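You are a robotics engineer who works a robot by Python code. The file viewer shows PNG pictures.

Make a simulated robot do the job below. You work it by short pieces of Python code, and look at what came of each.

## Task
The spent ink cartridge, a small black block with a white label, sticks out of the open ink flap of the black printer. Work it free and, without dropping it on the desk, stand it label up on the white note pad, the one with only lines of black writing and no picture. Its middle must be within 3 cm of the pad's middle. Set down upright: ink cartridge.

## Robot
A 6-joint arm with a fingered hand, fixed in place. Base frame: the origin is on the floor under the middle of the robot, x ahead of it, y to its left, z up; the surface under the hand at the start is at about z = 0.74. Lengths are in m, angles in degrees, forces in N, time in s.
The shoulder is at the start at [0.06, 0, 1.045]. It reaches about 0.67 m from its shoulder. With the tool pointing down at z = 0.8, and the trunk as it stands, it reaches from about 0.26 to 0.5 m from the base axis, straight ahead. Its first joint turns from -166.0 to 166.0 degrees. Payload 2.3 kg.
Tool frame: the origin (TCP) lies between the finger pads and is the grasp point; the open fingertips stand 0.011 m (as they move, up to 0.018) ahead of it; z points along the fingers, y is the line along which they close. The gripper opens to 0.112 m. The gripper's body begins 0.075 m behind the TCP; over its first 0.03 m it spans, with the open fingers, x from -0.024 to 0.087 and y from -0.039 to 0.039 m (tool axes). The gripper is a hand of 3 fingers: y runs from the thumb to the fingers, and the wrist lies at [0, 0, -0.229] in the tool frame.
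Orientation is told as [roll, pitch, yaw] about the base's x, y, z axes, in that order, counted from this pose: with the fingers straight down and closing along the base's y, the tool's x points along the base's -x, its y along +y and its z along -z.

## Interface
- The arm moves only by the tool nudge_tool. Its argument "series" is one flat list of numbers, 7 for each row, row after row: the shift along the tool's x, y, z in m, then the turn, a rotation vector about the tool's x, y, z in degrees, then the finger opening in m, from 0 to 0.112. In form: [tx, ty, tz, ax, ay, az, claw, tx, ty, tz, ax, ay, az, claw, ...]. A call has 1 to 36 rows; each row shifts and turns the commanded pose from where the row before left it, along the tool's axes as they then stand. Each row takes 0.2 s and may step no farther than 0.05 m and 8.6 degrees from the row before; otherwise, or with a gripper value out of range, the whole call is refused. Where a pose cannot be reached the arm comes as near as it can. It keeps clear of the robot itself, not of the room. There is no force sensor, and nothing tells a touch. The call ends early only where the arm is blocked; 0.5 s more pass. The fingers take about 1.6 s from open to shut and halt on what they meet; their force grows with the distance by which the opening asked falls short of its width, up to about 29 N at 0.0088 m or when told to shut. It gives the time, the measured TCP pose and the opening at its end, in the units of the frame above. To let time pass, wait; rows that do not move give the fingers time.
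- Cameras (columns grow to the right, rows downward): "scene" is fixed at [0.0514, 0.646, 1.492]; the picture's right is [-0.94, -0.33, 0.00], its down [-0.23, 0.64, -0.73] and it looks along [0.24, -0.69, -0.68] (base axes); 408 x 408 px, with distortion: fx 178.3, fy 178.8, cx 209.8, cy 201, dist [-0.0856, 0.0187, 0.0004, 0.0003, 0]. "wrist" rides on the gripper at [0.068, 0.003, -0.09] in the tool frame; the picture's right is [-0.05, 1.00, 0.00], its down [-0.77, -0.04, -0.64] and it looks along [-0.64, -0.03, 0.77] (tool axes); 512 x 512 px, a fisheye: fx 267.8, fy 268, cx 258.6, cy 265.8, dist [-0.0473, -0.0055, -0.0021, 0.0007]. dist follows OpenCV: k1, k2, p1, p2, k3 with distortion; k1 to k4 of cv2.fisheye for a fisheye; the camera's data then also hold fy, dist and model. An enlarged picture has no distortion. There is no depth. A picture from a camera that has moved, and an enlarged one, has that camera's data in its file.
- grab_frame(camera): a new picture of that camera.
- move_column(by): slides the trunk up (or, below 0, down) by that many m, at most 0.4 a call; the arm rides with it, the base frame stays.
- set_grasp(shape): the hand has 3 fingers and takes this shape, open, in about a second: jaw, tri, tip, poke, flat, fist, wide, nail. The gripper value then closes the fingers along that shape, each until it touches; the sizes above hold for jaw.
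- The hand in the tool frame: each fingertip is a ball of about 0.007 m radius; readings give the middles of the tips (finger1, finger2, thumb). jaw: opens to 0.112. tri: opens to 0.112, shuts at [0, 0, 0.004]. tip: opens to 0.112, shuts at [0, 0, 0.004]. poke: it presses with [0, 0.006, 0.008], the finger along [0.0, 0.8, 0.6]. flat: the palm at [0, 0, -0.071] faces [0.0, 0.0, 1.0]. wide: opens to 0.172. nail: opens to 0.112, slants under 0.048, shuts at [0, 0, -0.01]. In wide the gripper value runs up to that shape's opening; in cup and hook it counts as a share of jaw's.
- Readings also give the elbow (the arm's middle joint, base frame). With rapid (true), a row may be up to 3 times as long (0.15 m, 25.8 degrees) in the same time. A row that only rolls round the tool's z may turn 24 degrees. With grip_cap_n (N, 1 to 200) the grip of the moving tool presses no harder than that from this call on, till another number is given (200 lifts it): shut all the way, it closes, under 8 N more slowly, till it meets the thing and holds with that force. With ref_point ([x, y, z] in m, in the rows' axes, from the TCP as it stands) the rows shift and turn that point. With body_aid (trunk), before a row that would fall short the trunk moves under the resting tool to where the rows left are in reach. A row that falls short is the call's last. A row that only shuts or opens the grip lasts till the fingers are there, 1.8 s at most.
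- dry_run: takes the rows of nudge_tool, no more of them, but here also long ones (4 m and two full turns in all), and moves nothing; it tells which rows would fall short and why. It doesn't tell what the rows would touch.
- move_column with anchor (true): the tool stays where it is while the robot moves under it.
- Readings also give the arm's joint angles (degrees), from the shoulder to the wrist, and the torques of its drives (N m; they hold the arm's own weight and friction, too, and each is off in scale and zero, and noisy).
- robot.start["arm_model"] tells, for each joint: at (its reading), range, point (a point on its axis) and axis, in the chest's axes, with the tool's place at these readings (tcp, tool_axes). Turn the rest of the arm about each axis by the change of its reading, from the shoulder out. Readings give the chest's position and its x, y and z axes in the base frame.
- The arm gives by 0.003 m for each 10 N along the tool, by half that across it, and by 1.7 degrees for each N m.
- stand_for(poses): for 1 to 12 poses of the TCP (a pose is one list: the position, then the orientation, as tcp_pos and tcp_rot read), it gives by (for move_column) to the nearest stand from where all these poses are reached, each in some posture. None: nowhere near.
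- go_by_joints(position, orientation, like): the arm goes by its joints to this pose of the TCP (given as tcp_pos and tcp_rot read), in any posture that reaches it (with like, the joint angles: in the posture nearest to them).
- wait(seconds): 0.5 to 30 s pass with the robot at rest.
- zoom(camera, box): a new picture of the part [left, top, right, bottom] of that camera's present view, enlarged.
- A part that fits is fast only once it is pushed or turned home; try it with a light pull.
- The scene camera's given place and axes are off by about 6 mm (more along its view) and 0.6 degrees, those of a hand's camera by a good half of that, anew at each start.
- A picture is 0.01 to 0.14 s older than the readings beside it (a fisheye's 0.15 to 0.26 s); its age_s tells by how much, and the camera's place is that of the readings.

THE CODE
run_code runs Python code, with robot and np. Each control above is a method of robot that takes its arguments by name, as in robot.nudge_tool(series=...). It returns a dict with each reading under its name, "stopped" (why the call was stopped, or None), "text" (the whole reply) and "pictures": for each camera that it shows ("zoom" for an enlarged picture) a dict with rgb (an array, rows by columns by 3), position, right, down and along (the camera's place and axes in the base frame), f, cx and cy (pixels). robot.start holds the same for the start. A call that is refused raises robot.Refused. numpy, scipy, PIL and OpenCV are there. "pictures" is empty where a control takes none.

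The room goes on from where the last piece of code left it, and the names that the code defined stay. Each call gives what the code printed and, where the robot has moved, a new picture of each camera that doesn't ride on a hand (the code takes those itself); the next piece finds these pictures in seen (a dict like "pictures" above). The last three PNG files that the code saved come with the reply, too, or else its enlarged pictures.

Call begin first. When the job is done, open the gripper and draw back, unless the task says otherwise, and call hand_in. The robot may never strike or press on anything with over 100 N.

Request:
begin()

```text
The code runs in /workdir/runs/start0.
time_s: 0.0
tcp_pos: [0.3343, -0.1491, 1.0613]
tcp_rot: [0.0, -0.1, 0.2]
finger_gap: 0.1122
shape: jaw
fingertips: [[0.0111, 0.0627, 0.0048], [-0.0095, 0.0622, 0.0054], [0.0003, -0.0628, 0.0046]]
joint angles: [28.6, 18.9, 0.0, 68.9, -36.8, 112.5, -155.5]
joint torques: [0.43, -4.4, -0.37, -3.61, -0.02, -0.03, 0.02]
elbow: [0.1498, -0.0473, 1.2519]
trunk travel left (down, up): [-0.4, 0.19]
chest position: [-0.0005, 0.0008, 1.046]
chest axes: [[1.0, -0.0002, 0.0005], [0.0002, 1.0, -0.0007], [-0.0005, 0.0007, 1.0]]
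at 0 s; pictures: scene
```

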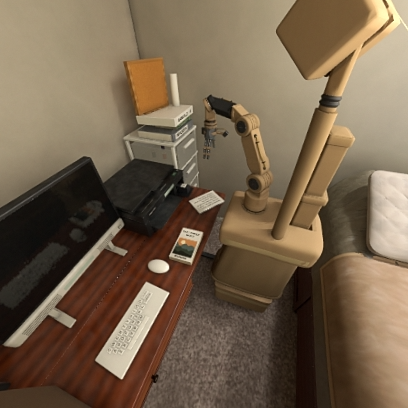

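```python
from PIL import Image
import json
print({k:v for k,v in robot.start.items() if k not in('pictures','text')})
def save(p,name,scale=1):
    im=Image.fromarray(p['rgb'].astype(np.uint8))
    if scale!=1: im=im.resize((int(im.width*scale),int(im.height*scale)),Image.LANCZOS)
    im.save(name)
r=robot.zoom(camera='scene',box=[120,140,240,260]); z1=r['pictures']['zoom']; save(z1,'z1.png',1)
print({k:v for k,v in z1.items() if k!='rgb'}, z1['rgb'].shape)
r=robot.grab_frame(camera='wrist'); w=r['pictures']['wrist']; save(w,'w.png',2)
print({k:v for k,v in w.items() if k!='rgb'})
```

```text
{'stopped': None, 'time_s': 0.0, 'tcp_pos': [0.3343, -0.1491, 1.0613], 'tcp_rot': [0.0, -0.1, 0.2], 'finger_gap': 0.1122, 'shape': 'jaw', 'fingertips': [[0.0111, 0.0627, 0.0048], [-0.0095, 0.0622, 0.0054], [0.0003, -0.0628, 0.0046]], 'joint angles': [28.6, 18.9, 0.0, 68.9, -36.8, 112.5, -155.5], 'joint torques': [0.43, -4.4, -0.37, -3.61, -0.02, -0.03, 0.02], 'elbow': [0.1498, -0.0473, 1.2519], 'trunk travel left (down, up)': [-0.4, 0.19], 'chest position': [-0.0005, 0.0008, 1.046], 'chest axes': [[1.0, -0.0002, 0.0005], [0.0002, 1.0, -0.0007], [-0.0005, 0.0007, 1.0]], 'arm_model': {'at': [28.61, 18.94, 0.0, 68.9, -36.77, 112.47, -155.47], 'range': [[-164.0, 164.0], [-84.0, 118.0], [0.0, 0.0], [2.0, 147.0], [-164.0, 164.0], [-164.0, 164.0], [-172.0, 172.0]], 'point': [[0.0605, -0.0006, -0.1412], [0.0606, -0.0007, 0.0001], [0.0802, -0.0115, 0.065], [0.1508, -0.05, 0.2067], [0.2091, -0.0819, 0.2391], [0.3351, -0.1506, 0.2444], [0.3352, -0.1505, 0.1744]], 'axis': [[-0.0005, 0.0007, -1.0], [0.4788, 0.8779, 0.0004], [0.0, 0.0, 0.0], [0.4788, 0.8779, 0.0004], [0.8773, -0.4785, 0.0369], [0.7878, 0.3607, -0.4993], [0.0009, 0.0006, -1.0]], 'slides': [False, False, False, False, False, False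, False], 'tcp': [0.3353, -0.1504, 0.0157], 'tool_axes': [[-1.0, -0.0011, -0.0009], [-0.0011, 1.0, 0.0006], [0.0009, 0.0006, -1.0]]}}
{'position': array([0.0514, 0.646 , 1.492 ]), 'right': array([-0.9432, -0.3323,  0.    ]), 'down': array([-0.2257,  0.6406, -0.7339]), 'along': array([ 0.2439, -0.6922, -0.6793]), 'f': 589.3, 'cx': 306.7, 'cy': 207.6, 'age_s': 0.039} (408, 408, 3)
{'position': array([ 0.2669, -0.1439,  1.151 ]), 'right': array([ 4.53e-02,  9.99e-01, -4.00e-04]), 'down': array([ 0.7683, -0.0345,  0.6393]), 'along': array([ 0.6386, -0.0292, -0.769 ]), 'f': 267.8, 'cx': 258.6, 'cy': 265.8, 'fy': 268.0, 'dist': array([-0.0473, -0.0055, -0.0021,  0.0007]), 'model': 'fisheye', 'age_s': 0.243}
at 0 s; pictures: z1.png, w.png
```

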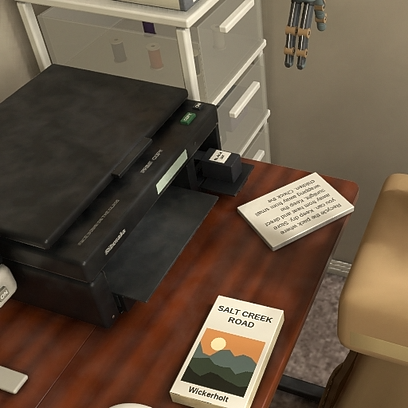

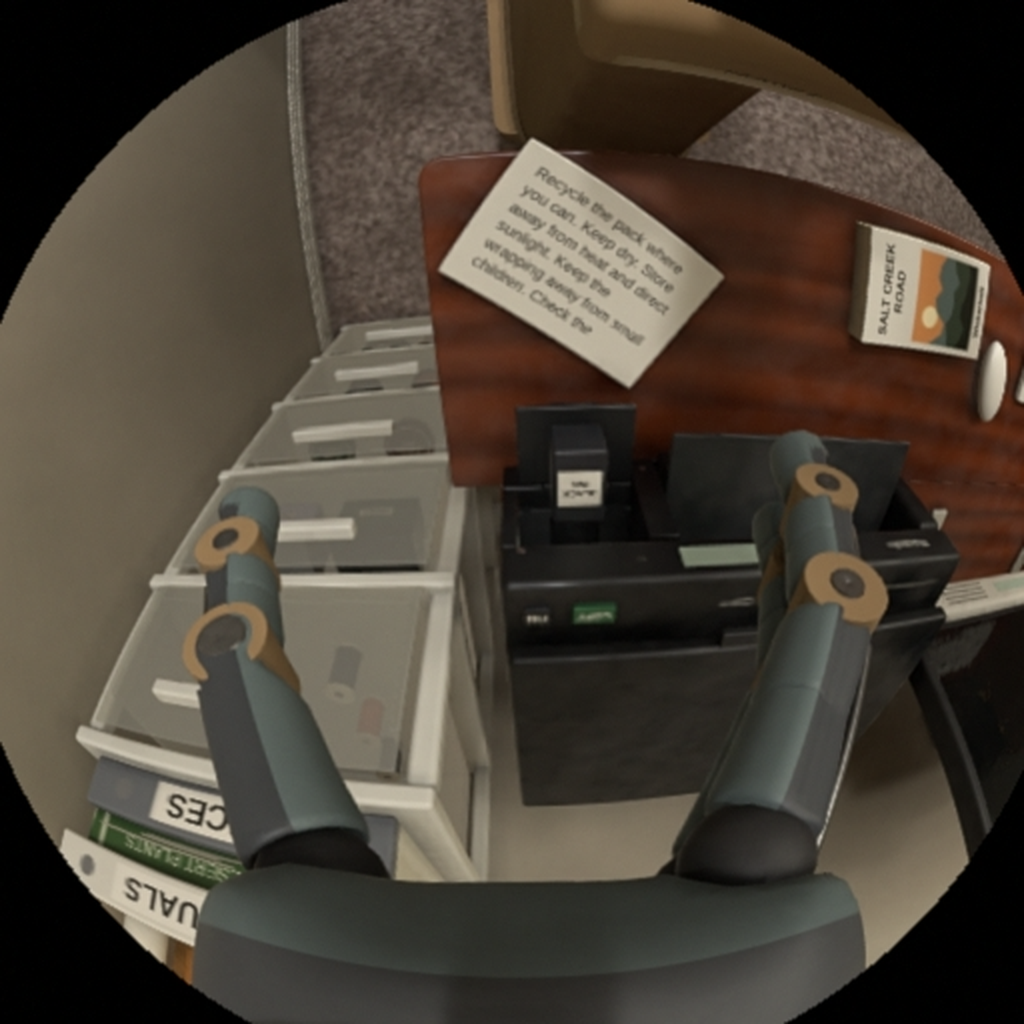

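```python
import cv2
def cam(p): return {k:v for k,v in p.items() if k!='rgb'}
def ray(p,u,v):
    f=p['f']; fy=p.get('fy',f)
    x=(u-p['cx'])/f; y=(v-p['cy'])/fy
    if 'dist' in p and p.get('dist') is not None:
        K=np.array([[f,0,p['cx']],[0,fy,p['cy']],[0,0,1.]])
        pt=np.array([[[u,v]]],float)
        if p.get('model')=='fisheye': x,y=cv2.fisheye.undistortPoints(pt,K,np.array(p['dist'],float))[0,0]
        else: x,y=cv2.undistortPoints(pt,K,np.array(p['dist'],float))[0,0]
    d=np.array(p['along'])+x*np.array(p['right'])+y*np.array(p['down'])
    return np.array(p['position'],float), d/np.linalg.norm(d)
def onz(p,u,v,z):
    o,d=ray(p,u,v); return o+d*(z-o[2])/d[2]
def tri(obs):
    A=np.zeros((3,3));b=np.zeros(3);R=[]
    for p,u,v in obs:
        o,d=ray(p,u,v);M=np.eye(3)-np.outer(d,d);A+=M;b+=M@o;R.append((o,M))
    X=np.linalg.solve(A,b)
    return X,[round(float(np.linalg.norm(M@(X-o))),4) for o,M in R]
def proj(p,X):
    d=np.array(X,float)-np.array(p['position']); 
    c=np.array([d@np.array(p['right']),d@np.array(p['down']),d@np.array(p['along'])])
    f=p['f']; fy=p.get('fy',f)
    if p.get('model')=='fisheye':
        r=np.hypot(c[0],c[1]); th=np.arctan2(r,c[2]);k=p['dist']
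        td=th*(1+k[0]*th**2+k[1]*th**4+k[2]*th**6+k[3]*th**8)
        return np.array([p['cx']+f*td*c[0]/r,p['cy']+fy*td*c[1]/r])
    return np.array([p['cx']+f*c[0]/c[2],p['cy']+fy*c[1]/c[2]])
r=robot.zoom(camera='scene',box=[170,175,200,205]); z2=r['pictures']['zoom']; save(z2,'z2.png',2)
r=robot.zoom(camera='wrist',box=[235,185,345,295]); z3=r['pictures']['zoom']; save(z3,'z3.png',2)
r=robot.zoom(camera='wrist',box=[200,50,380,230]); z4=r['pictures']['zoom']; save(z4,'z4.png',2)
print(cam(z2),cam(z3),cam(z4))
```

```text
{'position': array([0.0514, 0.646 , 1.492 ]), 'right': array([-0.9432, -0.3323,  0.    ]), 'down': array([-0.2257,  0.6406, -0.7339]), 'along': array([ 0.2439, -0.6922, -0.6793]), 'f': 2403.5, 'cx': 540.2, 'cy': 352.9, 'age_s': 0.039} {'position': array([ 0.2669, -0.1439,  1.151 ]), 'right': array([ 4.53e-02,  9.99e-01, -4.00e-04]), 'down': array([ 0.7683, -0.0345,  0.6393]), 'along': array([ 0.6386, -0.0292, -0.769 ]), 'f': 1161.7, 'cx': 106.4, 'cy': 379.2, 'age_s': 0.243} {'position': array([ 0.2669, -0.1439,  1.151 ]), 'right': array([ 4.53e-02,  9.99e-01, -4.00e-04]), 'down': array([ 0.7683, -0.0345,  0.6393]), 'along': array([ 0.6386, -0.0292, -0.769 ]), 'f': 446.4, 'cx': 163.9, 'cy': 572.1, 'age_s': 0.243}
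at 0 s; pictures: z2.png, z3.png, z4.png
```

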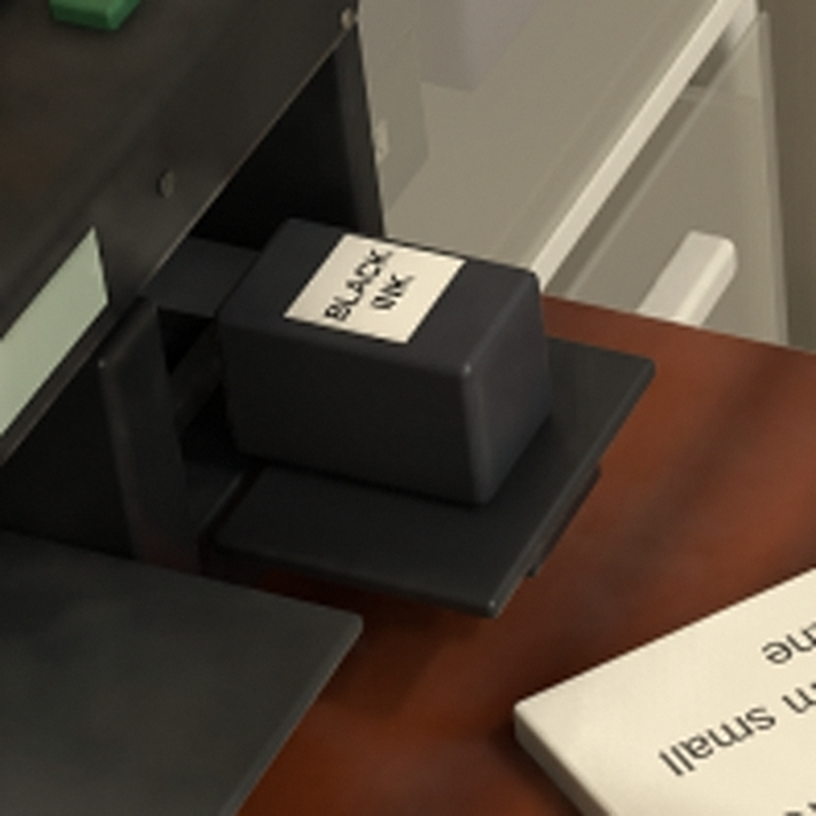

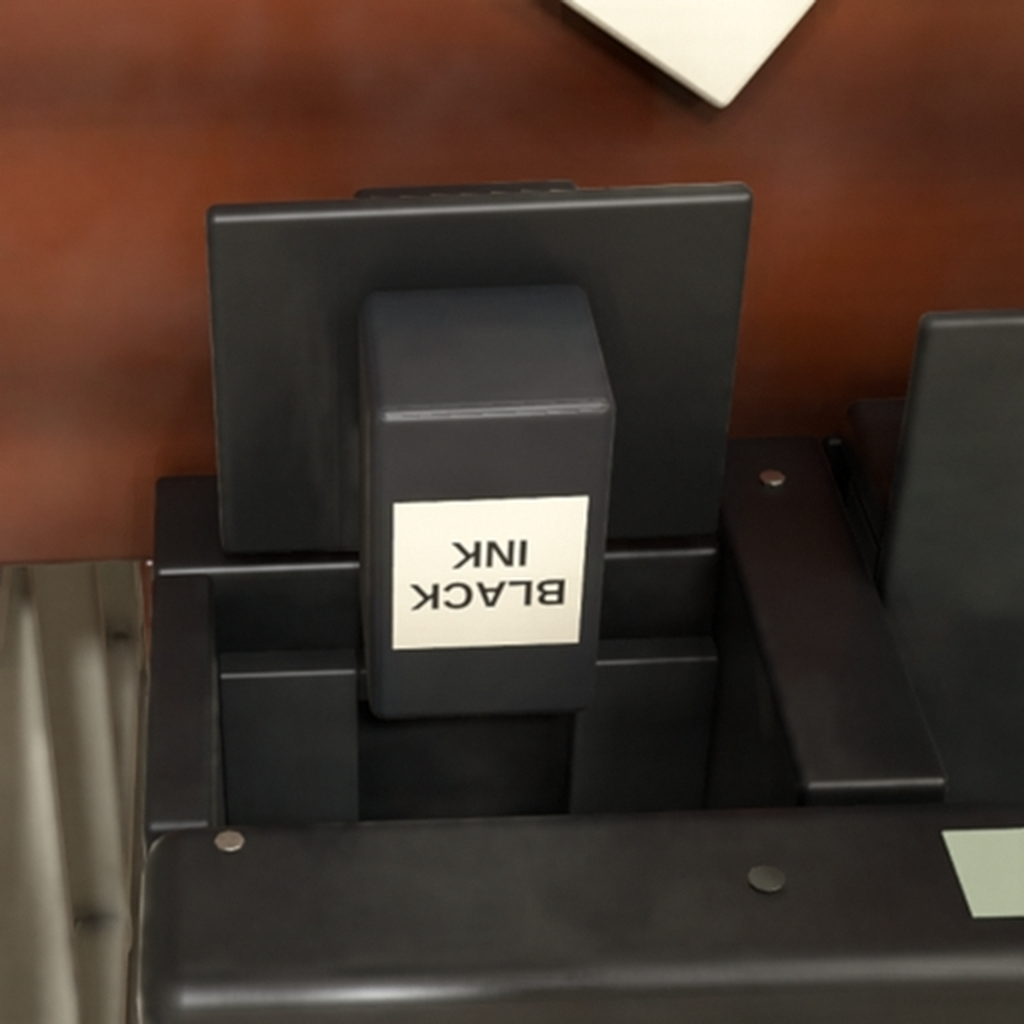

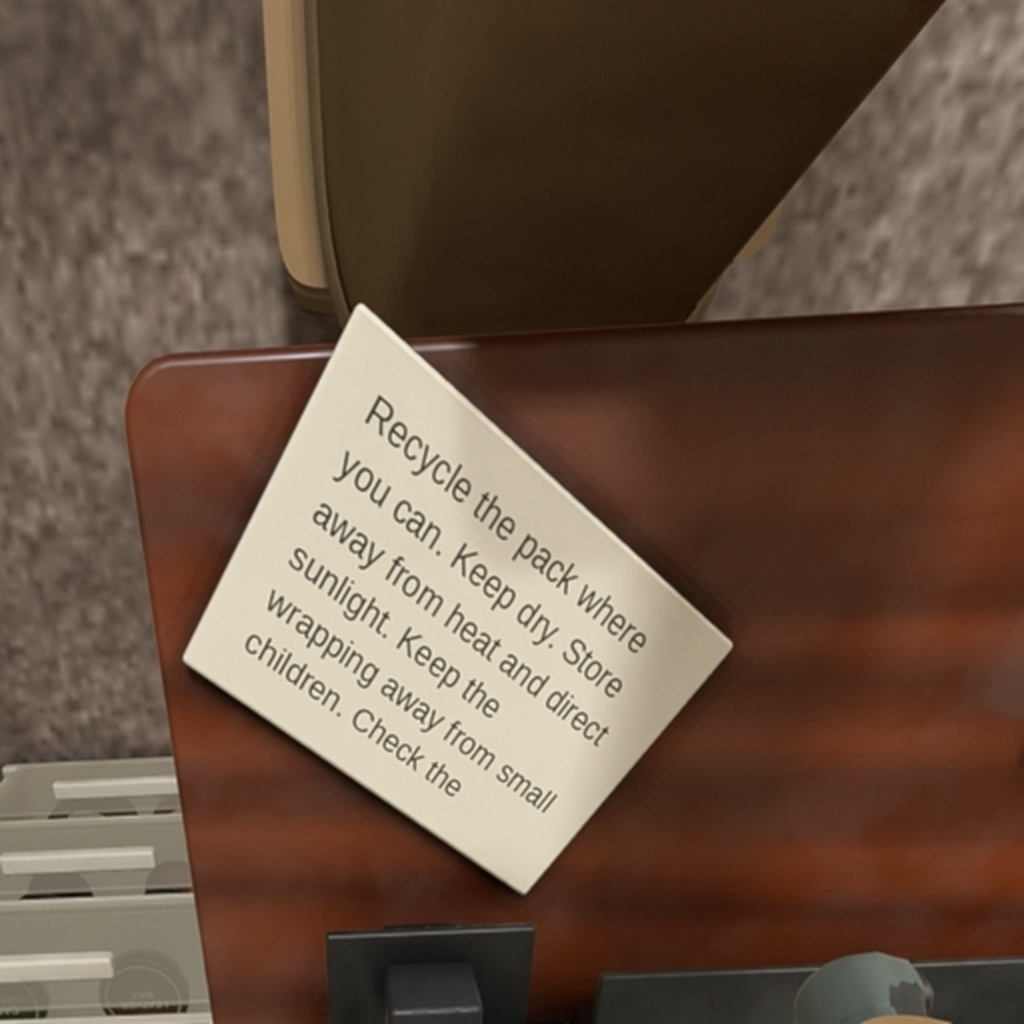

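```python
np.set_printoptions(precision=4,suppress=True)
def T2(a,pa,sa,b,pb,sb):
    return tri([(a,(pa[0]+.5)/sa-.5,(pa[1]+.5)/sa-.5),(b,(pb[0]+.5)/sb-.5,(pb[1]+.5)/sb-.5)])
for n,a,b in [('A',(345,235),(393,649)),('B',(465,260),(394,503)),('C',(408,343),(589,495)),('D',(285,316),(579,642)),
  ('cart top front +y',(468,368),(610,405)),('cart top front -y',(537,277),(372,412)),('cart top back +y',(220,315),(595,712)),('cart top back -y',(290,219),(372,716)),
  ('cart bot front +y',(483,503),(582,286)),('flap +y',(495,603),(749,192)),('flap -y',(654,364),(210,215)),('tray corner',(360,618),(922,318)),('screw',(165,184),(767,879)),('screw2',(348,17),(230,841))]:
    print(n,*T2(z2,a,2,z3,b,2))
for n,a,b in [('p1',(237,207),(525,892)),('p2',(316,173),(184,659)),('p3',(354,207),(360,304)),('p4',(273,245),(733,645))]:
    print(n,*T2(z1,a,1,z4,b,2))
```

```text
A [ 0.5037 -0.1239  0.8309] [0.0046, 0.0046]
B [ 0.474  -0.124   0.8309] [0.0046, 0.0046]
C [ 0.4735 -0.0924  0.8311] [0.0048, 0.0048]
D [ 0.5033 -0.0923  0.8312] [0.0048, 0.0048]
cart top front +y [ 0.4578 -0.0899  0.8297] [0.0046, 0.0046]
cart top front -y [ 0.4584 -0.1275  0.8276] [0.0048, 0.0048]
cart top back +y [ 0.5179 -0.0886  0.8311] [0.0054, 0.0054]
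cart top back -y [ 0.5194 -0.1274  0.8292] [0.0047, 0.0047]
cart bot front +y [ 0.4578 -0.0897  0.7907] [0.0046, 0.0046]
flap +y [ 0.4428 -0.0623  0.7878] [0.0048, 0.0048]
flap -y [ 0.4435 -0.153   0.7866] [0.0048, 0.0048]
tray corner [ 0.4603 -0.0341  0.802 ] [0.0045, 0.0045]
screw [ 0.5128 -0.0686  0.8819] [0.0044, 0.0044]
screw2 [ 0.5115 -0.1521  0.8704] [0.0043, 0.0043]
p1 [ 0.4404 -0.0616  0.7588] [0.0041, 0.0041]
p2 [ 0.3374 -0.2057  0.7548] [0.0052, 0.0052]
p3 [ 0.2385 -0.1339  0.7551] [0.0045, 0.0045]
p4 [0.3417 0.0084 0.7607] [0.0045, 0.0045]
at 0 s; pictures: none, as the robot has not moved
```

```python
from scipy.spatial.transform import Rotation as Ro
R0=np.diag([-1.,1,-1])
def Rof(rpy): return Ro.from_euler('xyz',rpy,degrees=True).as_matrix()@R0
def rpyof(R): return Ro.from_matrix(R@R0.T).as_euler('xyz',degrees=True)
S={'r':robot.start,'claw':0.112}
def pose(): return np.array(S['r']['tcp_pos']),Rof(S['r']['tcp_rot'])
def rows_between(p0,Ra,p1,Rb,claw,step=0.03,astep=6,n=None):
    rv=Ro.from_matrix(Ra.T@Rb).as_rotvec()
    if n is None: n=max(1,int(np.ceil(max(np.linalg.norm(p1-p0)/step,np.degrees(np.linalg.norm(rv))/astep))))
    rows=[];R=Ra.copy();dR=Ro.from_rotvec(rv/n).as_matrix()
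    for i in range(n):
        rows.append(list(R.T@((p1-p0)/n))+list(np.degrees(rv/n))+[claw]);R=R@dR
    return rows
def flat(rows): return [float(x) for r in rows for x in r]
def show(r):
    print('t',r.get('time_s'),'pos',r.get('tcp_pos'),'rot',r.get('tcp_rot'),'gap',r.get('finger_gap'),'stopped',r.get('stopped'))
    print('   J',r.get('joint angles'),'tq',r.get('joint torques'),'elbow',r.get('elbow'))
def nudge(rows,**kw):
    r=robot.nudge_tool(series=flat(rows),**kw);S['r']=r;S['claw']=rows[-1][6];show(r);return r
def goto(p,rpy,claw=None,step=0.03,astep=6,**kw):
    p0,Ra=pose()
    rows=rows_between(p0,Ra,np.array(p,float),Rof(rpy),S['claw'] if claw is None else claw,step,astep)
    return nudge(rows,**kw)
def dry(wps):
    p0,Ra=pose();rows=[]
    for p,rpy in wps:
        rows+=rows_between(p0,Ra,np.array(p,float),Rof(rpy),S['claw'],n=1);p0=np.array(p,float);Ra=Rof(rpy)
    r=robot.dry_run(series=flat(rows));print(r['text']);return r
def wrist(name=None,scale=2):
    p=robot.grab_frame(camera='wrist')['pictures']['wrist']
    if name: save(p,name,scale)
    return p
def zoom(c,box,name=None,scale=2):
    p=robot.zoom(camera=c,box=[int(round(b)) for b in box])['pictures']['zoom']
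    if name: save(p,name,scale)
    return p
for pitch in (0,-15,-25,-35):
    print('pitch',pitch)
    dry([([0.42,-0.11,0.95],[0,pitch,0]),([0.48,-0.11,0.9],[0,pitch,0]),([0.48,-0.11,0.81],[0,pitch,0]),([0.40,-0.11,0.82],[0,pitch,0]),([0.335,-0.095,0.82],[0,pitch,0]),([0.335,-0.095,0.775],[0,pitch,0]),([0.335,-0.095,0.9],[0,pitch,0])])
print(Rof([0,-25,0]))
```

```text
pitch 0
every row is in reach
fingertips at the last pose, as now bent (base frame): [[0.326, -0.034, 0.895], [0.346, -0.034, 0.895], [0.335, -0.159, 0.896]]
pitch -15
would fall short: row 6 (row 6: joint 6 at its end (1 is at the shoulder); short by 0.033 m and 0.0 degrees; another posture of the arm reaches the last pose; with body_aid the robot looks for a place from which the rows are in reach)
fingertips at the last pose, as now bent (base frame): [[0.327, -0.034, 0.892], [0.347, -0.034, 0.897], [0.336, -0.159, 0.896]]
pitch -25
would fall short: row 4, 5, 6, 7 (row 4: joint 6 at its end (1 is at the shoulder); short by 0.031 m and 1.0 degrees; another posture of the arm reaches the last pose; with body_aid the robot looks for a place from which the rows are in reach)
fingertips at the last pose, as now bent (base frame): [[0.329, -0.034, 0.891], [0.347, -0.034, 0.899], [0.337, -0.159, 0.896]]
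pitch -35
would fall short: row 3, 4, 5, 6, 7 (row 3: joint 6 at its end (1 is at the shoulder); short by 0.069 m and 1.0 degrees; the last pose is in reach with the trunk moved by -0.05 m; with body_aid the robot looks for a place from which the rows are in reach)
fingertips at the last pose, as now bent (base frame): [[0.33, -0.034, 0.89], [0.347, -0.034, 0.901], [0.338, -0.159, 0.896]]
[[-0.9063  0.      0.4226]
 [ 0.      1.      0.    ]
 [-0.4226  0.     -0.9063]]
at 0 s; pictures: scene
```

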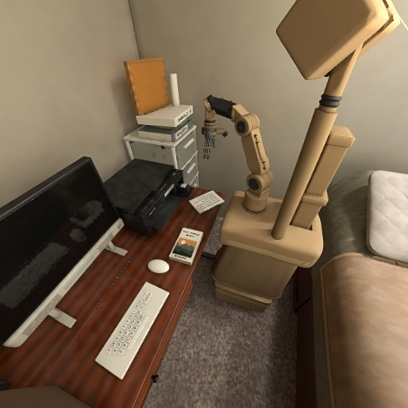

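```python
goto([0.36,-0.11,0.90],[0,0,0])
robot.wait(seconds=0.5)
w2=wrist('w2.png')
c=proj(w2,[0.49,-0.108,0.82]);print(c)
z5=zoom('wrist',[c[0]-70,c[1]-70,c[0]+70,c[1]+70],'z5.png')
```

```text
t 2.3 pos [0.3604, -0.1103, 0.8991] rot [-0.1, -0.1, 0.1] gap 0.1122 stopped None
   J [20.2, 28.4, 0.0, 98.8, -16.6, 61.7, -126.9] tq [0.6, -4.68, -0.49, -3.46, -0.05, 0.01, 0.0] elbow [0.1868, -0.0462, 1.2313]
[266.2052 310.1669]
at 3 s; pictures: scene, w2.png, z5.png
```

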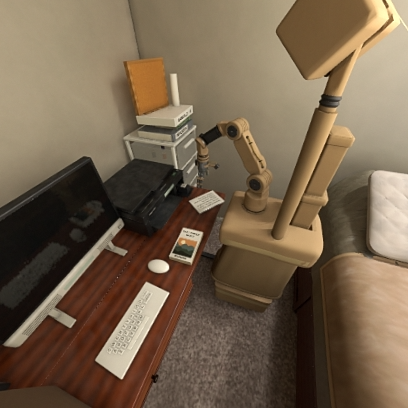

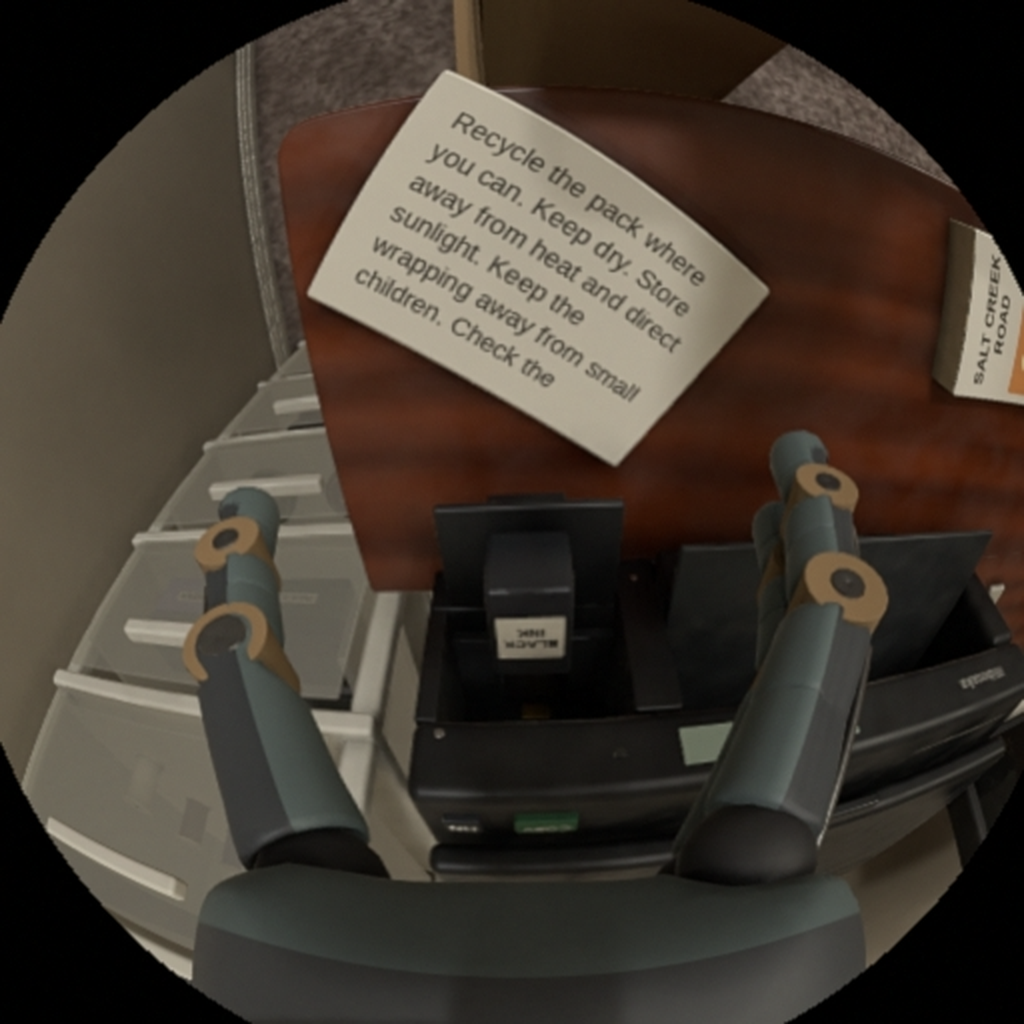

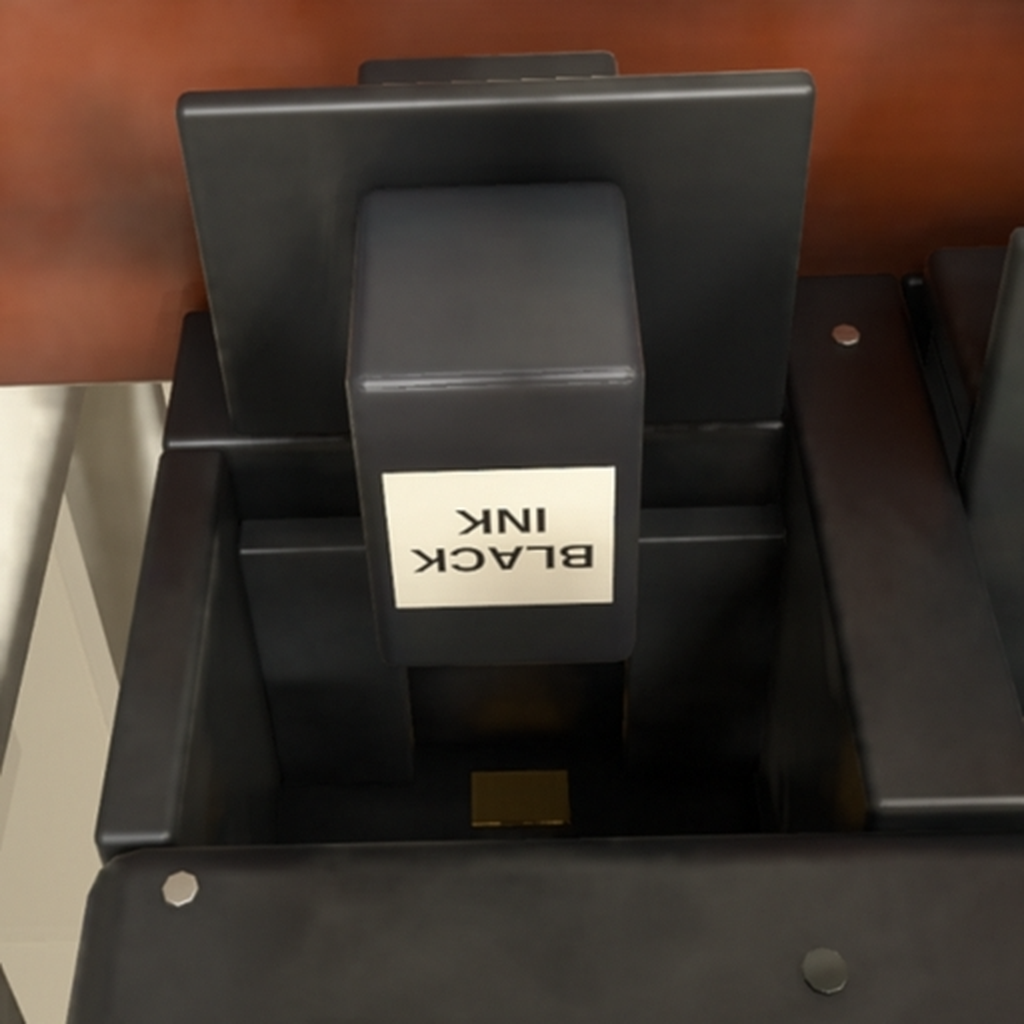

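```python
zp2=zoom('wrist',[140,20,400,280],None)
goto([0.39,-0.03,0.89],[0,0,-20])
robot.wait(seconds=0.5)
w3=wrist()
c=proj(w3,[0.49,-0.108,0.82]);print(c)
z6=zoom('wrist',[c[0]-75,c[1]-75,c[0]+75,c[1]+75],'z6.png')
goto([0.39,-0.17,0.89],[0,0,15])
robot.wait(seconds=0.5)
w4=wrist('w4.png')
c=proj(w4,[0.49,-0.108,0.82]);print(c)
z7=zoom('wrist',[c[0]-75,c[1]-75,c[0]+75,c[1]+75],'z7.png')
```

```text
t 4.3 pos [0.3899, -0.0304, 0.8909] rot [-0.2, 0.2, -20.3] gap 0.1122 stopped None
   J [5.4, 32.0, 0.0, 95.2, -16.7, 62.1, -91.9] tq [0.29, -4.91, -0.45, -3.52, -0.07, 0.01, 0.03] elbow [0.206, -0.015, 1.2234]
[222.6854 313.6267]
t 6.4 pos [0.3903, -0.1713, 0.8887] rot [0.3, -0.1, 15.0] gap 0.1122 stopped None
   J [27.6, 41.8, 0.0, 77.8, -19.4, 71.2, -152.4] tq [0.42, -6.47, -0.51, -3.27, -0.12, -0.08, 0.06] elbow [0.2174, -0.0834, 1.1974]
[303.4878 305.6191]
at 7 s; pictures: scene, z6.png, w4.png, z7.png
```

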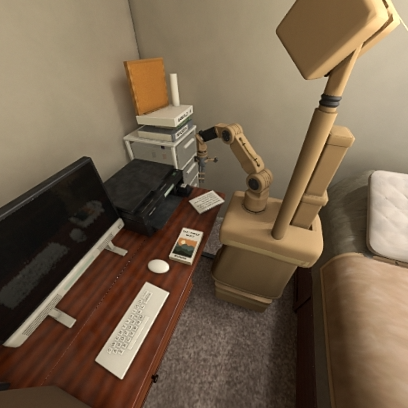

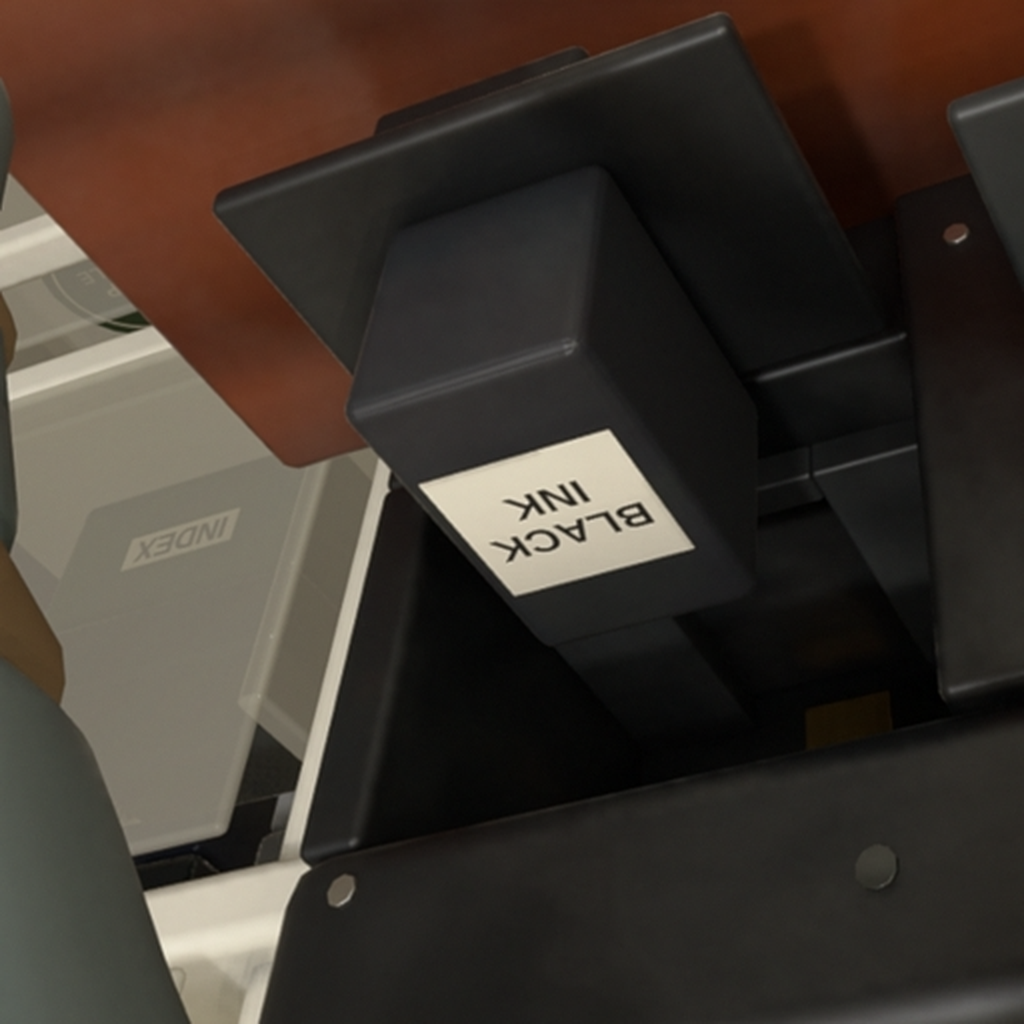

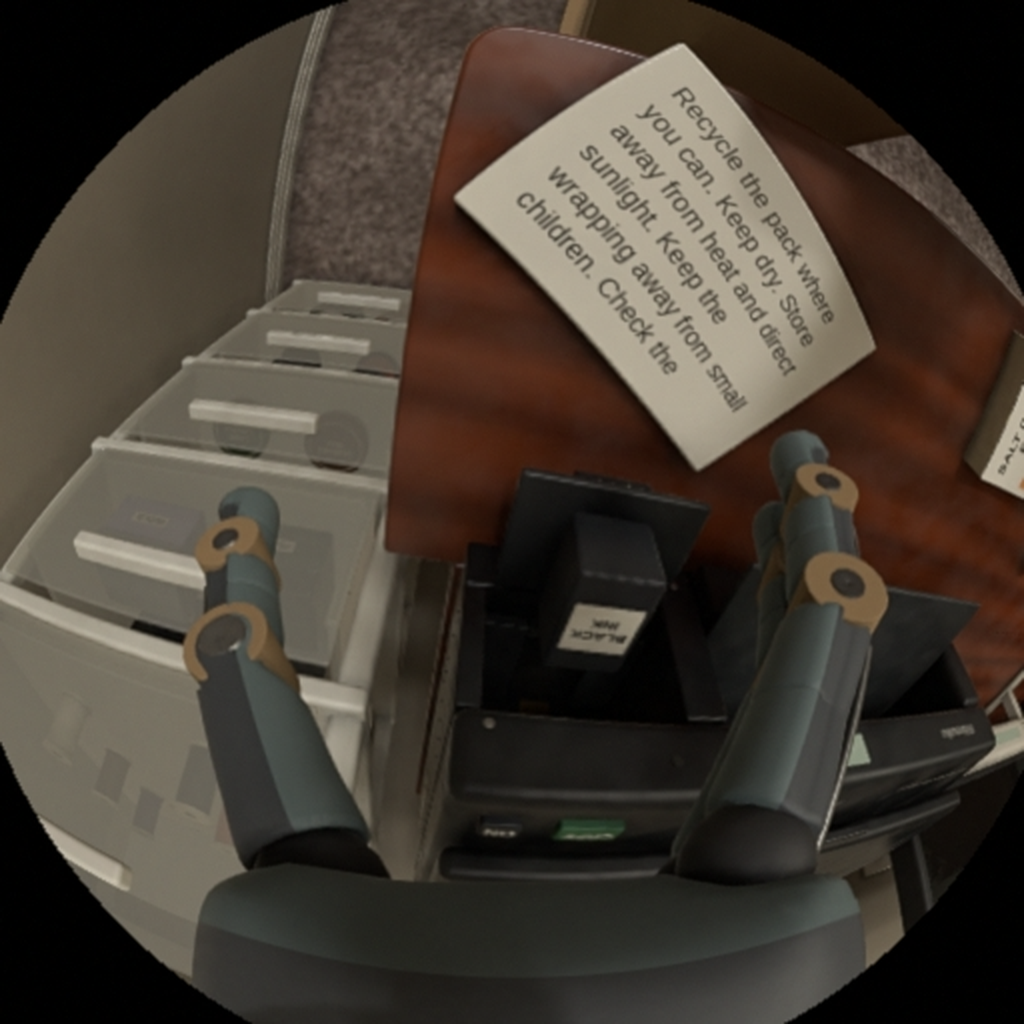

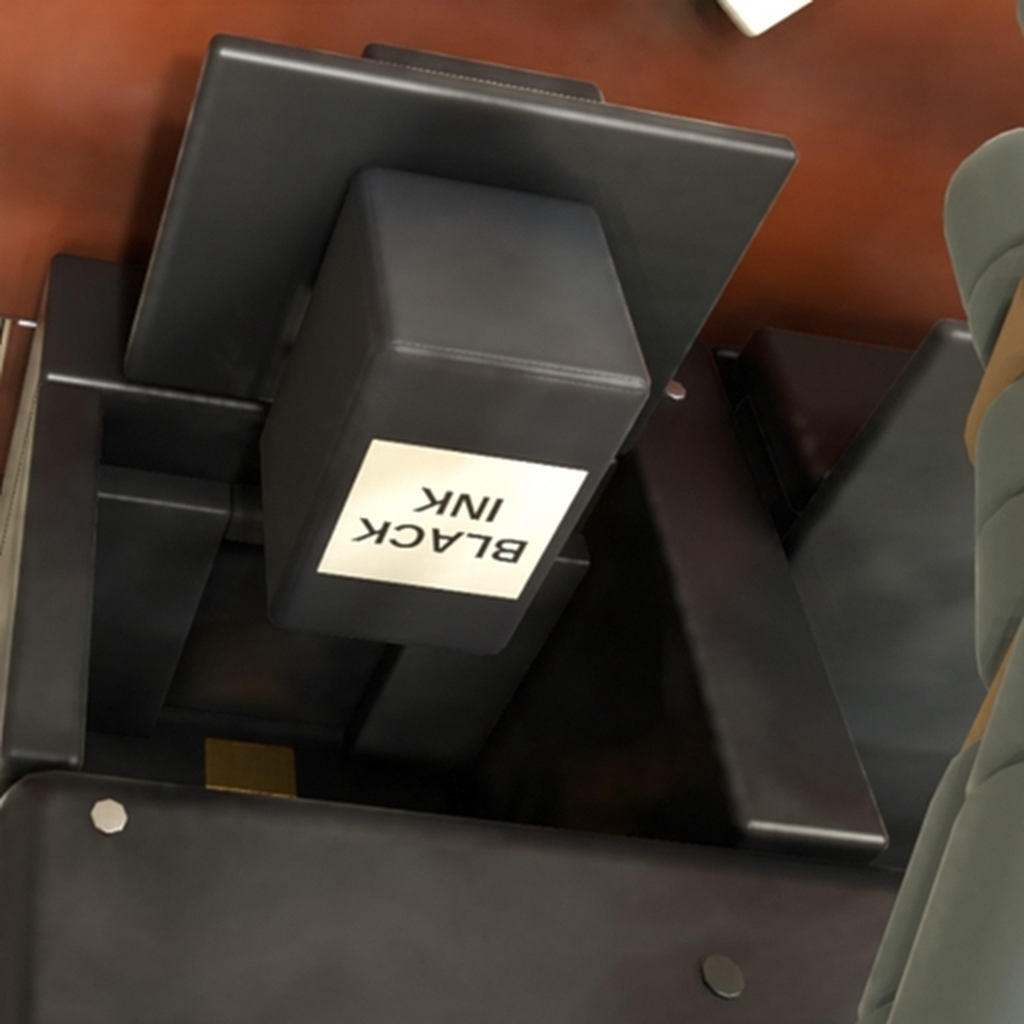

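```python
def TT(lst,s=2): return tri([(p,(u+.5)/s-.5,(v+.5)/s-.5) for p,(u,v) in lst])
F={'B':[(z3,(394,503)),(z5,(383,473)),(z6,(419,484)),(z7,(373,439))],
'C':[(z3,(589,495)),(z5,(615,466)),(z6,(609,430)),(z7,(588,471))],
'D':[(z3,(579,642)),(z5,(612,602)),(z6,(694,547)),(z7,(517,599))],
'A':[(z3,(393,649)),(z5,(397,607)),(z6,(516,595)),(z7,(318,572))],
's2':[(z3,(230,841)),(z5,(180,888)),(z6,(341,890)),(z7,(109,816))],
's1':[(z3,(767,879)),(z5,(825,970)),(z6,(876,867)),(z7,(722,975))],
's3':[(z3,(772,478)),(z5,(846,335)),(z6,(956,234)),(z7,(675,391))],
'p1':[(w,(629,387)),(w2,(616,465)),(w4,(698,470))],
'p2':[(w,(439,270)),(w2,(308,293)),(w4,(455,198))],
'p3':[(w,(532,139)),(w2,(446,70)),(w4,(682,44))],
'p4':[(w,(724,277)),(w2,(769,290)),(w4,(875,347))]}
G={'top front +y':[(z3,(610,405)),(z5,(638,375)),(z6,(574,346)),(z7,(646,384))],
'top front -y':[(z3,(374,412)),(z5,(355,381)),(z6,(351,413)),(z7,(391,346))],
'top back +y':[(z3,(593,709)),(z5,(631,657)),(z6,(751,592)),(z7,(503,651))],
'top back -y':[(z3,(374,716)),(z5,(390,663)),(z6,(551,645)),(z7,(273,622))],
'bot front +y':[(z3,(582,286)),(z5,(621,186)),(z6,(601,168)),(z7,(594,207))],
'bot front -y':[(z3,(368,293)),(z5,(363,192)),(z6,(397,231)),(z7,(362,169))],
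'flap +y':[(z3,(747,192)),(z5,(810,85)),(z6,(727,25)),(z7,(795,154))],
'flap -y':[(z3,(212,218)),(z5,(183,108)),(z6,(219,208)),(z7,(220,50))],
'guide+y front':[(z5,(640,540)),(z6,(815,474))],
'lower front edge':[(z3,(160,572)),(z5,(170,443)),(z7,(48,377))],
'printer top front corner':[(w,(506,585)),(w2,(415,795)),(w4,(453,793))],
'lid corner':[(w,(515,657)),(w2,(433,858)),(w4,(442,862))],
}
for k,v in {**F,**G}.items(): print(k,*TT(v))
P=np.array([TT(F[k])[0] for k in('p1','p2','p3','p4')]);print(P.mean(0),[np.linalg.norm(P[i]-P[i-1]) for i in range(4)])
```

```text
B [ 0.4813 -0.1248  0.8268] [0.0013, 0.0004, 0.0005, 0.0006]
C [ 0.4811 -0.0926  0.827 ] [0.0013, 0.0004, 0.0006, 0.0006]
D [ 0.5113 -0.0927  0.8271] [0.0014, 0.0003, 0.0008, 0.0005]
A [ 0.5116 -0.1248  0.8269] [0.0013, 0.0004, 0.0006, 0.0004]
s2 [ 0.5204 -0.154   0.8659] [0.0014, 0.0004, 0.0005, 0.0006]
s1 [ 0.5209 -0.0685  0.8788] [0.0012, 0.0002, 0.0008, 0.0005]
s3 [ 0.5205 -0.0464  0.7635] [0.0013, 0.0006, 0.0008, 0.0003]
p1 [ 0.4481 -0.0605  0.7498] [0.0006, 0.0005, 0.0003]
p2 [ 0.3413 -0.2066  0.7538] [0.0014, 0.0014, 0.0006]
p3 [ 0.2415 -0.1339  0.7539] [0.0014, 0.0013, 0.0009]
p4 [0.3467 0.0134 0.7493] [0.0017, 0.0012, 0.0005]
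top front +y [ 0.4648 -0.09    0.8253] [0.0014, 0.0005, 0.0008, 0.001]
top front -y [ 0.465  -0.1274  0.8249] [0.0008, 0.0006, 0.0002, 0.0002]
top back +y [ 0.5268 -0.0894  0.826 ] [0.0018, 0.0003, 0.0009, 0.0007]
top back -y [ 0.5284 -0.1276  0.8247] [0.0008, 0.0003, 0.0005, 0.0006]
bot front +y [ 0.4647 -0.0895  0.7861] [0.0012, 0.0005, 0.0007, 0.0008]
bot front -y [ 0.4646 -0.1275  0.7857] [0.0018, 0.0009, 0.0005, 0.0006]
flap +y [ 0.4501 -0.0614  0.7822] [0.001, 0.0006, 0.0004, 0.0002]
flap -y [ 0.4501 -0.1536  0.7828] [0.0014, 0.0009, 0.0004, 0.0005]
guide+y front [ 0.5433 -0.085   0.7898] [0.0002, 0.0002]
lower front edge [ 0.5291 -0.1675  0.7766] [0.0012, 0.0009, 0.0003]
printer top front corner [ 0.5252 -0.1652  0.8973] [0.0021, 0.001, 0.0026]
lid corner [ 0.5819 -0.1638  0.9145] [0.0036, 0.0014, 0.0023]
[ 0.3444 -0.0969  0.7517] [np.float64(0.12546782750851174), np.float64(0.18109778831281456), np.float64(0.12342481207231254), np.float64(0.18110818099178405)]
at 7 s; pictures: none, as the robot has not moved
```

```python
from scipy.optimize import least_squares
F2={k:list(v) for k,v in F.items()}
SC={'A':(z2,(345,235)),'B':(z2,(465,260)),'C':(z2,(408,343)),'D':(z2,(285,316)),'s1':(z2,(165,184)),'s2':(z2,(348,17))}
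SC1={'p1':(237,207),'p2':(316,173),'p3':(354,207),'p4':(273,245)}
keys=list(F2)
def adj(p,d):
    M=np.array([p['right'],p['down'],p['along']]).T
    M2=M@Ro.from_rotvec(np.radians(d[3:6])).as_matrix()
    q=dict(p);q['position']=np.array(p['position'])+M@d[:3];q['right'],q['down'],q['along']=M2.T
    return q
def res(x):
    dw,ds=x[:6],x[6:12];X=x[12:].reshape(-1,3);out=[]
    def e(p,u,v,Xi,s):
        o,d=ray(p,(u+.5)/s-.5,(v+.5)/s-.5);t=Xi-o;return list((t-d*(t@d))/0.0007)
    for k,Xi in zip(keys,X):
        for p,(u,v) in F2[k]: out+=e(adj(p,dw),u,v,Xi,2)
        if k in SC: out+=e(adj(z2,ds),*SC[k][1],Xi,2)
        if k in SC1: out+=[0.5*a for a in e(adj(z1,ds),*SC1[k],Xi,1)]
    out+=list(dw[:3]/0.003)+list(dw[3:]/0.35)+list(ds[:3]/0.006)+list(ds[3:]/0.6)
    return np.array(out)
x0=np.r_[np.zeros(12),np.array([TT(F2[k])[0] for k in keys]).ravel()]
sol=least_squares(res,x0,x_scale=np.r_[[.003]*3,[.3]*3,[.006]*3,[.6]*3,[.003]*(3*len(keys))])
DW,DS=sol.x[:6],sol.x[6:12];print(DW,DS,np.sqrt(np.mean(sol.fun**2)))
for k,Xi in zip(keys,sol.x[12:].reshape(-1,3)):print(k,Xi)
for k,v in G.items(): print(k,*TT([(adj(p,DW),uv) for p,uv in v]))
for pitch in (0,-6,-10):
    print('pitch',pitch)
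    dry([([0.42,-0.109,0.89],[0,pitch,0]),([0.47,-0.109,0.87],[0,pitch,0]),([0.487,-0.109,0.812],[0,pitch,0]),([0.42,-0.109,0.815],[0,pitch,0]),([0.335,-0.097,0.83],[0,pitch,0]),([0.335,-0.097,0.775],[0,pitch,0]),([0.335,-0.097,0.9],[0,pitch,0])])
```

```text
[ 0.0016  0.0017  0.003   0.4746 -0.3464 -0.2357] [-0.0014  0.0022 -0.0079  0.065  -0.3877  0.0753] 0.43753480417121765
B [ 0.4818 -0.1248  0.825 ]
C [ 0.4814 -0.0929  0.8252]
D [ 0.5117 -0.0929  0.8248]
A [ 0.5122 -0.1248  0.8247]
s2 [ 0.5208 -0.1536  0.864 ]
s1 [ 0.5214 -0.0685  0.8762]
s3 [ 0.5205 -0.0473  0.7611]
p1 [ 0.4469 -0.0623  0.7509]
p2 [ 0.3423 -0.2075  0.7506]
p3 [ 0.2422 -0.1343  0.752 ]
p4 [0.3466 0.0092 0.7529]
top front +y [ 0.4654 -0.0902  0.8235] [0.0002, 0.0006, 0.0008, 0.0007]
top front -y [ 0.4656 -0.1274  0.8233] [0.0005, 0.0004, 0.0006, 0.0003]
top back +y [ 0.5269 -0.0897  0.8237] [0.0006, 0.0003, 0.0004, 0.0005]
top back -y [ 0.5287 -0.1276  0.8226] [0.0004, 0.0006, 0.0004, 0.0002]
bot front +y [ 0.4651 -0.09    0.7843] [0.0002, 0.0007, 0.0008, 0.0005]
bot front -y [ 0.465  -0.1278  0.7841] [0.0007, 0.0005, 0.0001, 0.0005]
flap +y [ 0.4506 -0.0621  0.7803] [0.0003, 0.0005, 0.0005, 0.0002]
flap -y [ 0.4507 -0.1538  0.7814] [0.0001, 0.0006, 0.0005, 0.0001]
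guide+y front [ 0.5438 -0.0852  0.7873] [0.0003, 0.0003]
lower front edge [ 0.5275 -0.1677  0.7765] [0.0002, 0.0003, 0.0003]
printer top front corner [ 0.5249 -0.1645  0.8956] [0.0015, 0.0015, 0.0021]
lid corner [ 0.5815 -0.163   0.912 ] [0.0025, 0.0009, 0.0017]
pitch 0
every row is in reach
fingertips at the last pose, as now bent (base frame): [[0.325, -0.034, 0.895], [0.345, -0.034, 0.895], [0.335, -0.159, 0.896]]
pitch -6
every row is in reach
fingertips at the last pose, as now bent (base frame): [[0.326, -0.034, 0.894], [0.346, -0.034, 0.896], [0.336, -0.159, 0.896]]
pitch -10
every row is in reach
fingertips at the last pose, as now bent (base frame): [[0.326, -0.034, 0.893], [0.346, -0.034, 0.896], [0.336, -0.159, 0.896]]
at 7 s; pictures: scene
```

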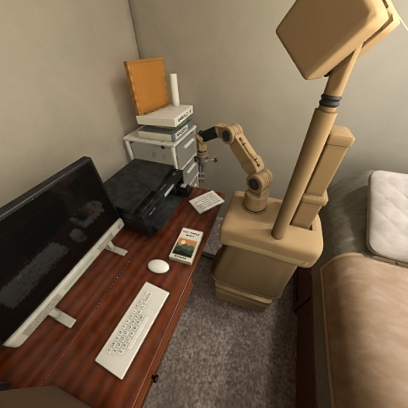

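```python
goto([0.42,-0.1088,0.89],[0,-8,0],claw=0.072)
goto([0.479,-0.1088,0.862],[0,-8,0],claw=0.072,step=0.015)
r=robot.wait(seconds=0.5);S['r']=r;print(r['fingertips'])
w5=wrist('w5.png')
z8=zoom('scene',[160,135,230,205],'z8.png')
```

```text
t 7.9 pos [0.4204, -0.1067, 0.8914] rot [-0.1, -8.2, 0.2] gap 0.0801 stopped None
   J [18.3, 35.1, 0.0, 90.4, -10.9, 54.3, -125.1] tq [0.0, -5.88, -0.54, -3.26, 0.12, -0.01, -0.01] elbow [0.2088, -0.0521, 1.216]
t 9.7 pos [0.4797, -0.1084, 0.8599] rot [0.0, -7.8, -0.2] gap 0.0705 stopped None
   J [15.9, 53.7, 0.0, 63.4, -15.0, 64.9, -124.7] tq [0.16, -6.52, -0.45, -3.75, -0.02, -0.05, -0.03] elbow [0.2551, -0.0553, 1.1587]
[[0.0103, 0.0427, 0.0048], [-0.01, 0.0429, 0.0045], [0.0005, -0.0437, 0.0028]]
at 10 s; pictures: scene, w5.png, z8.png
```

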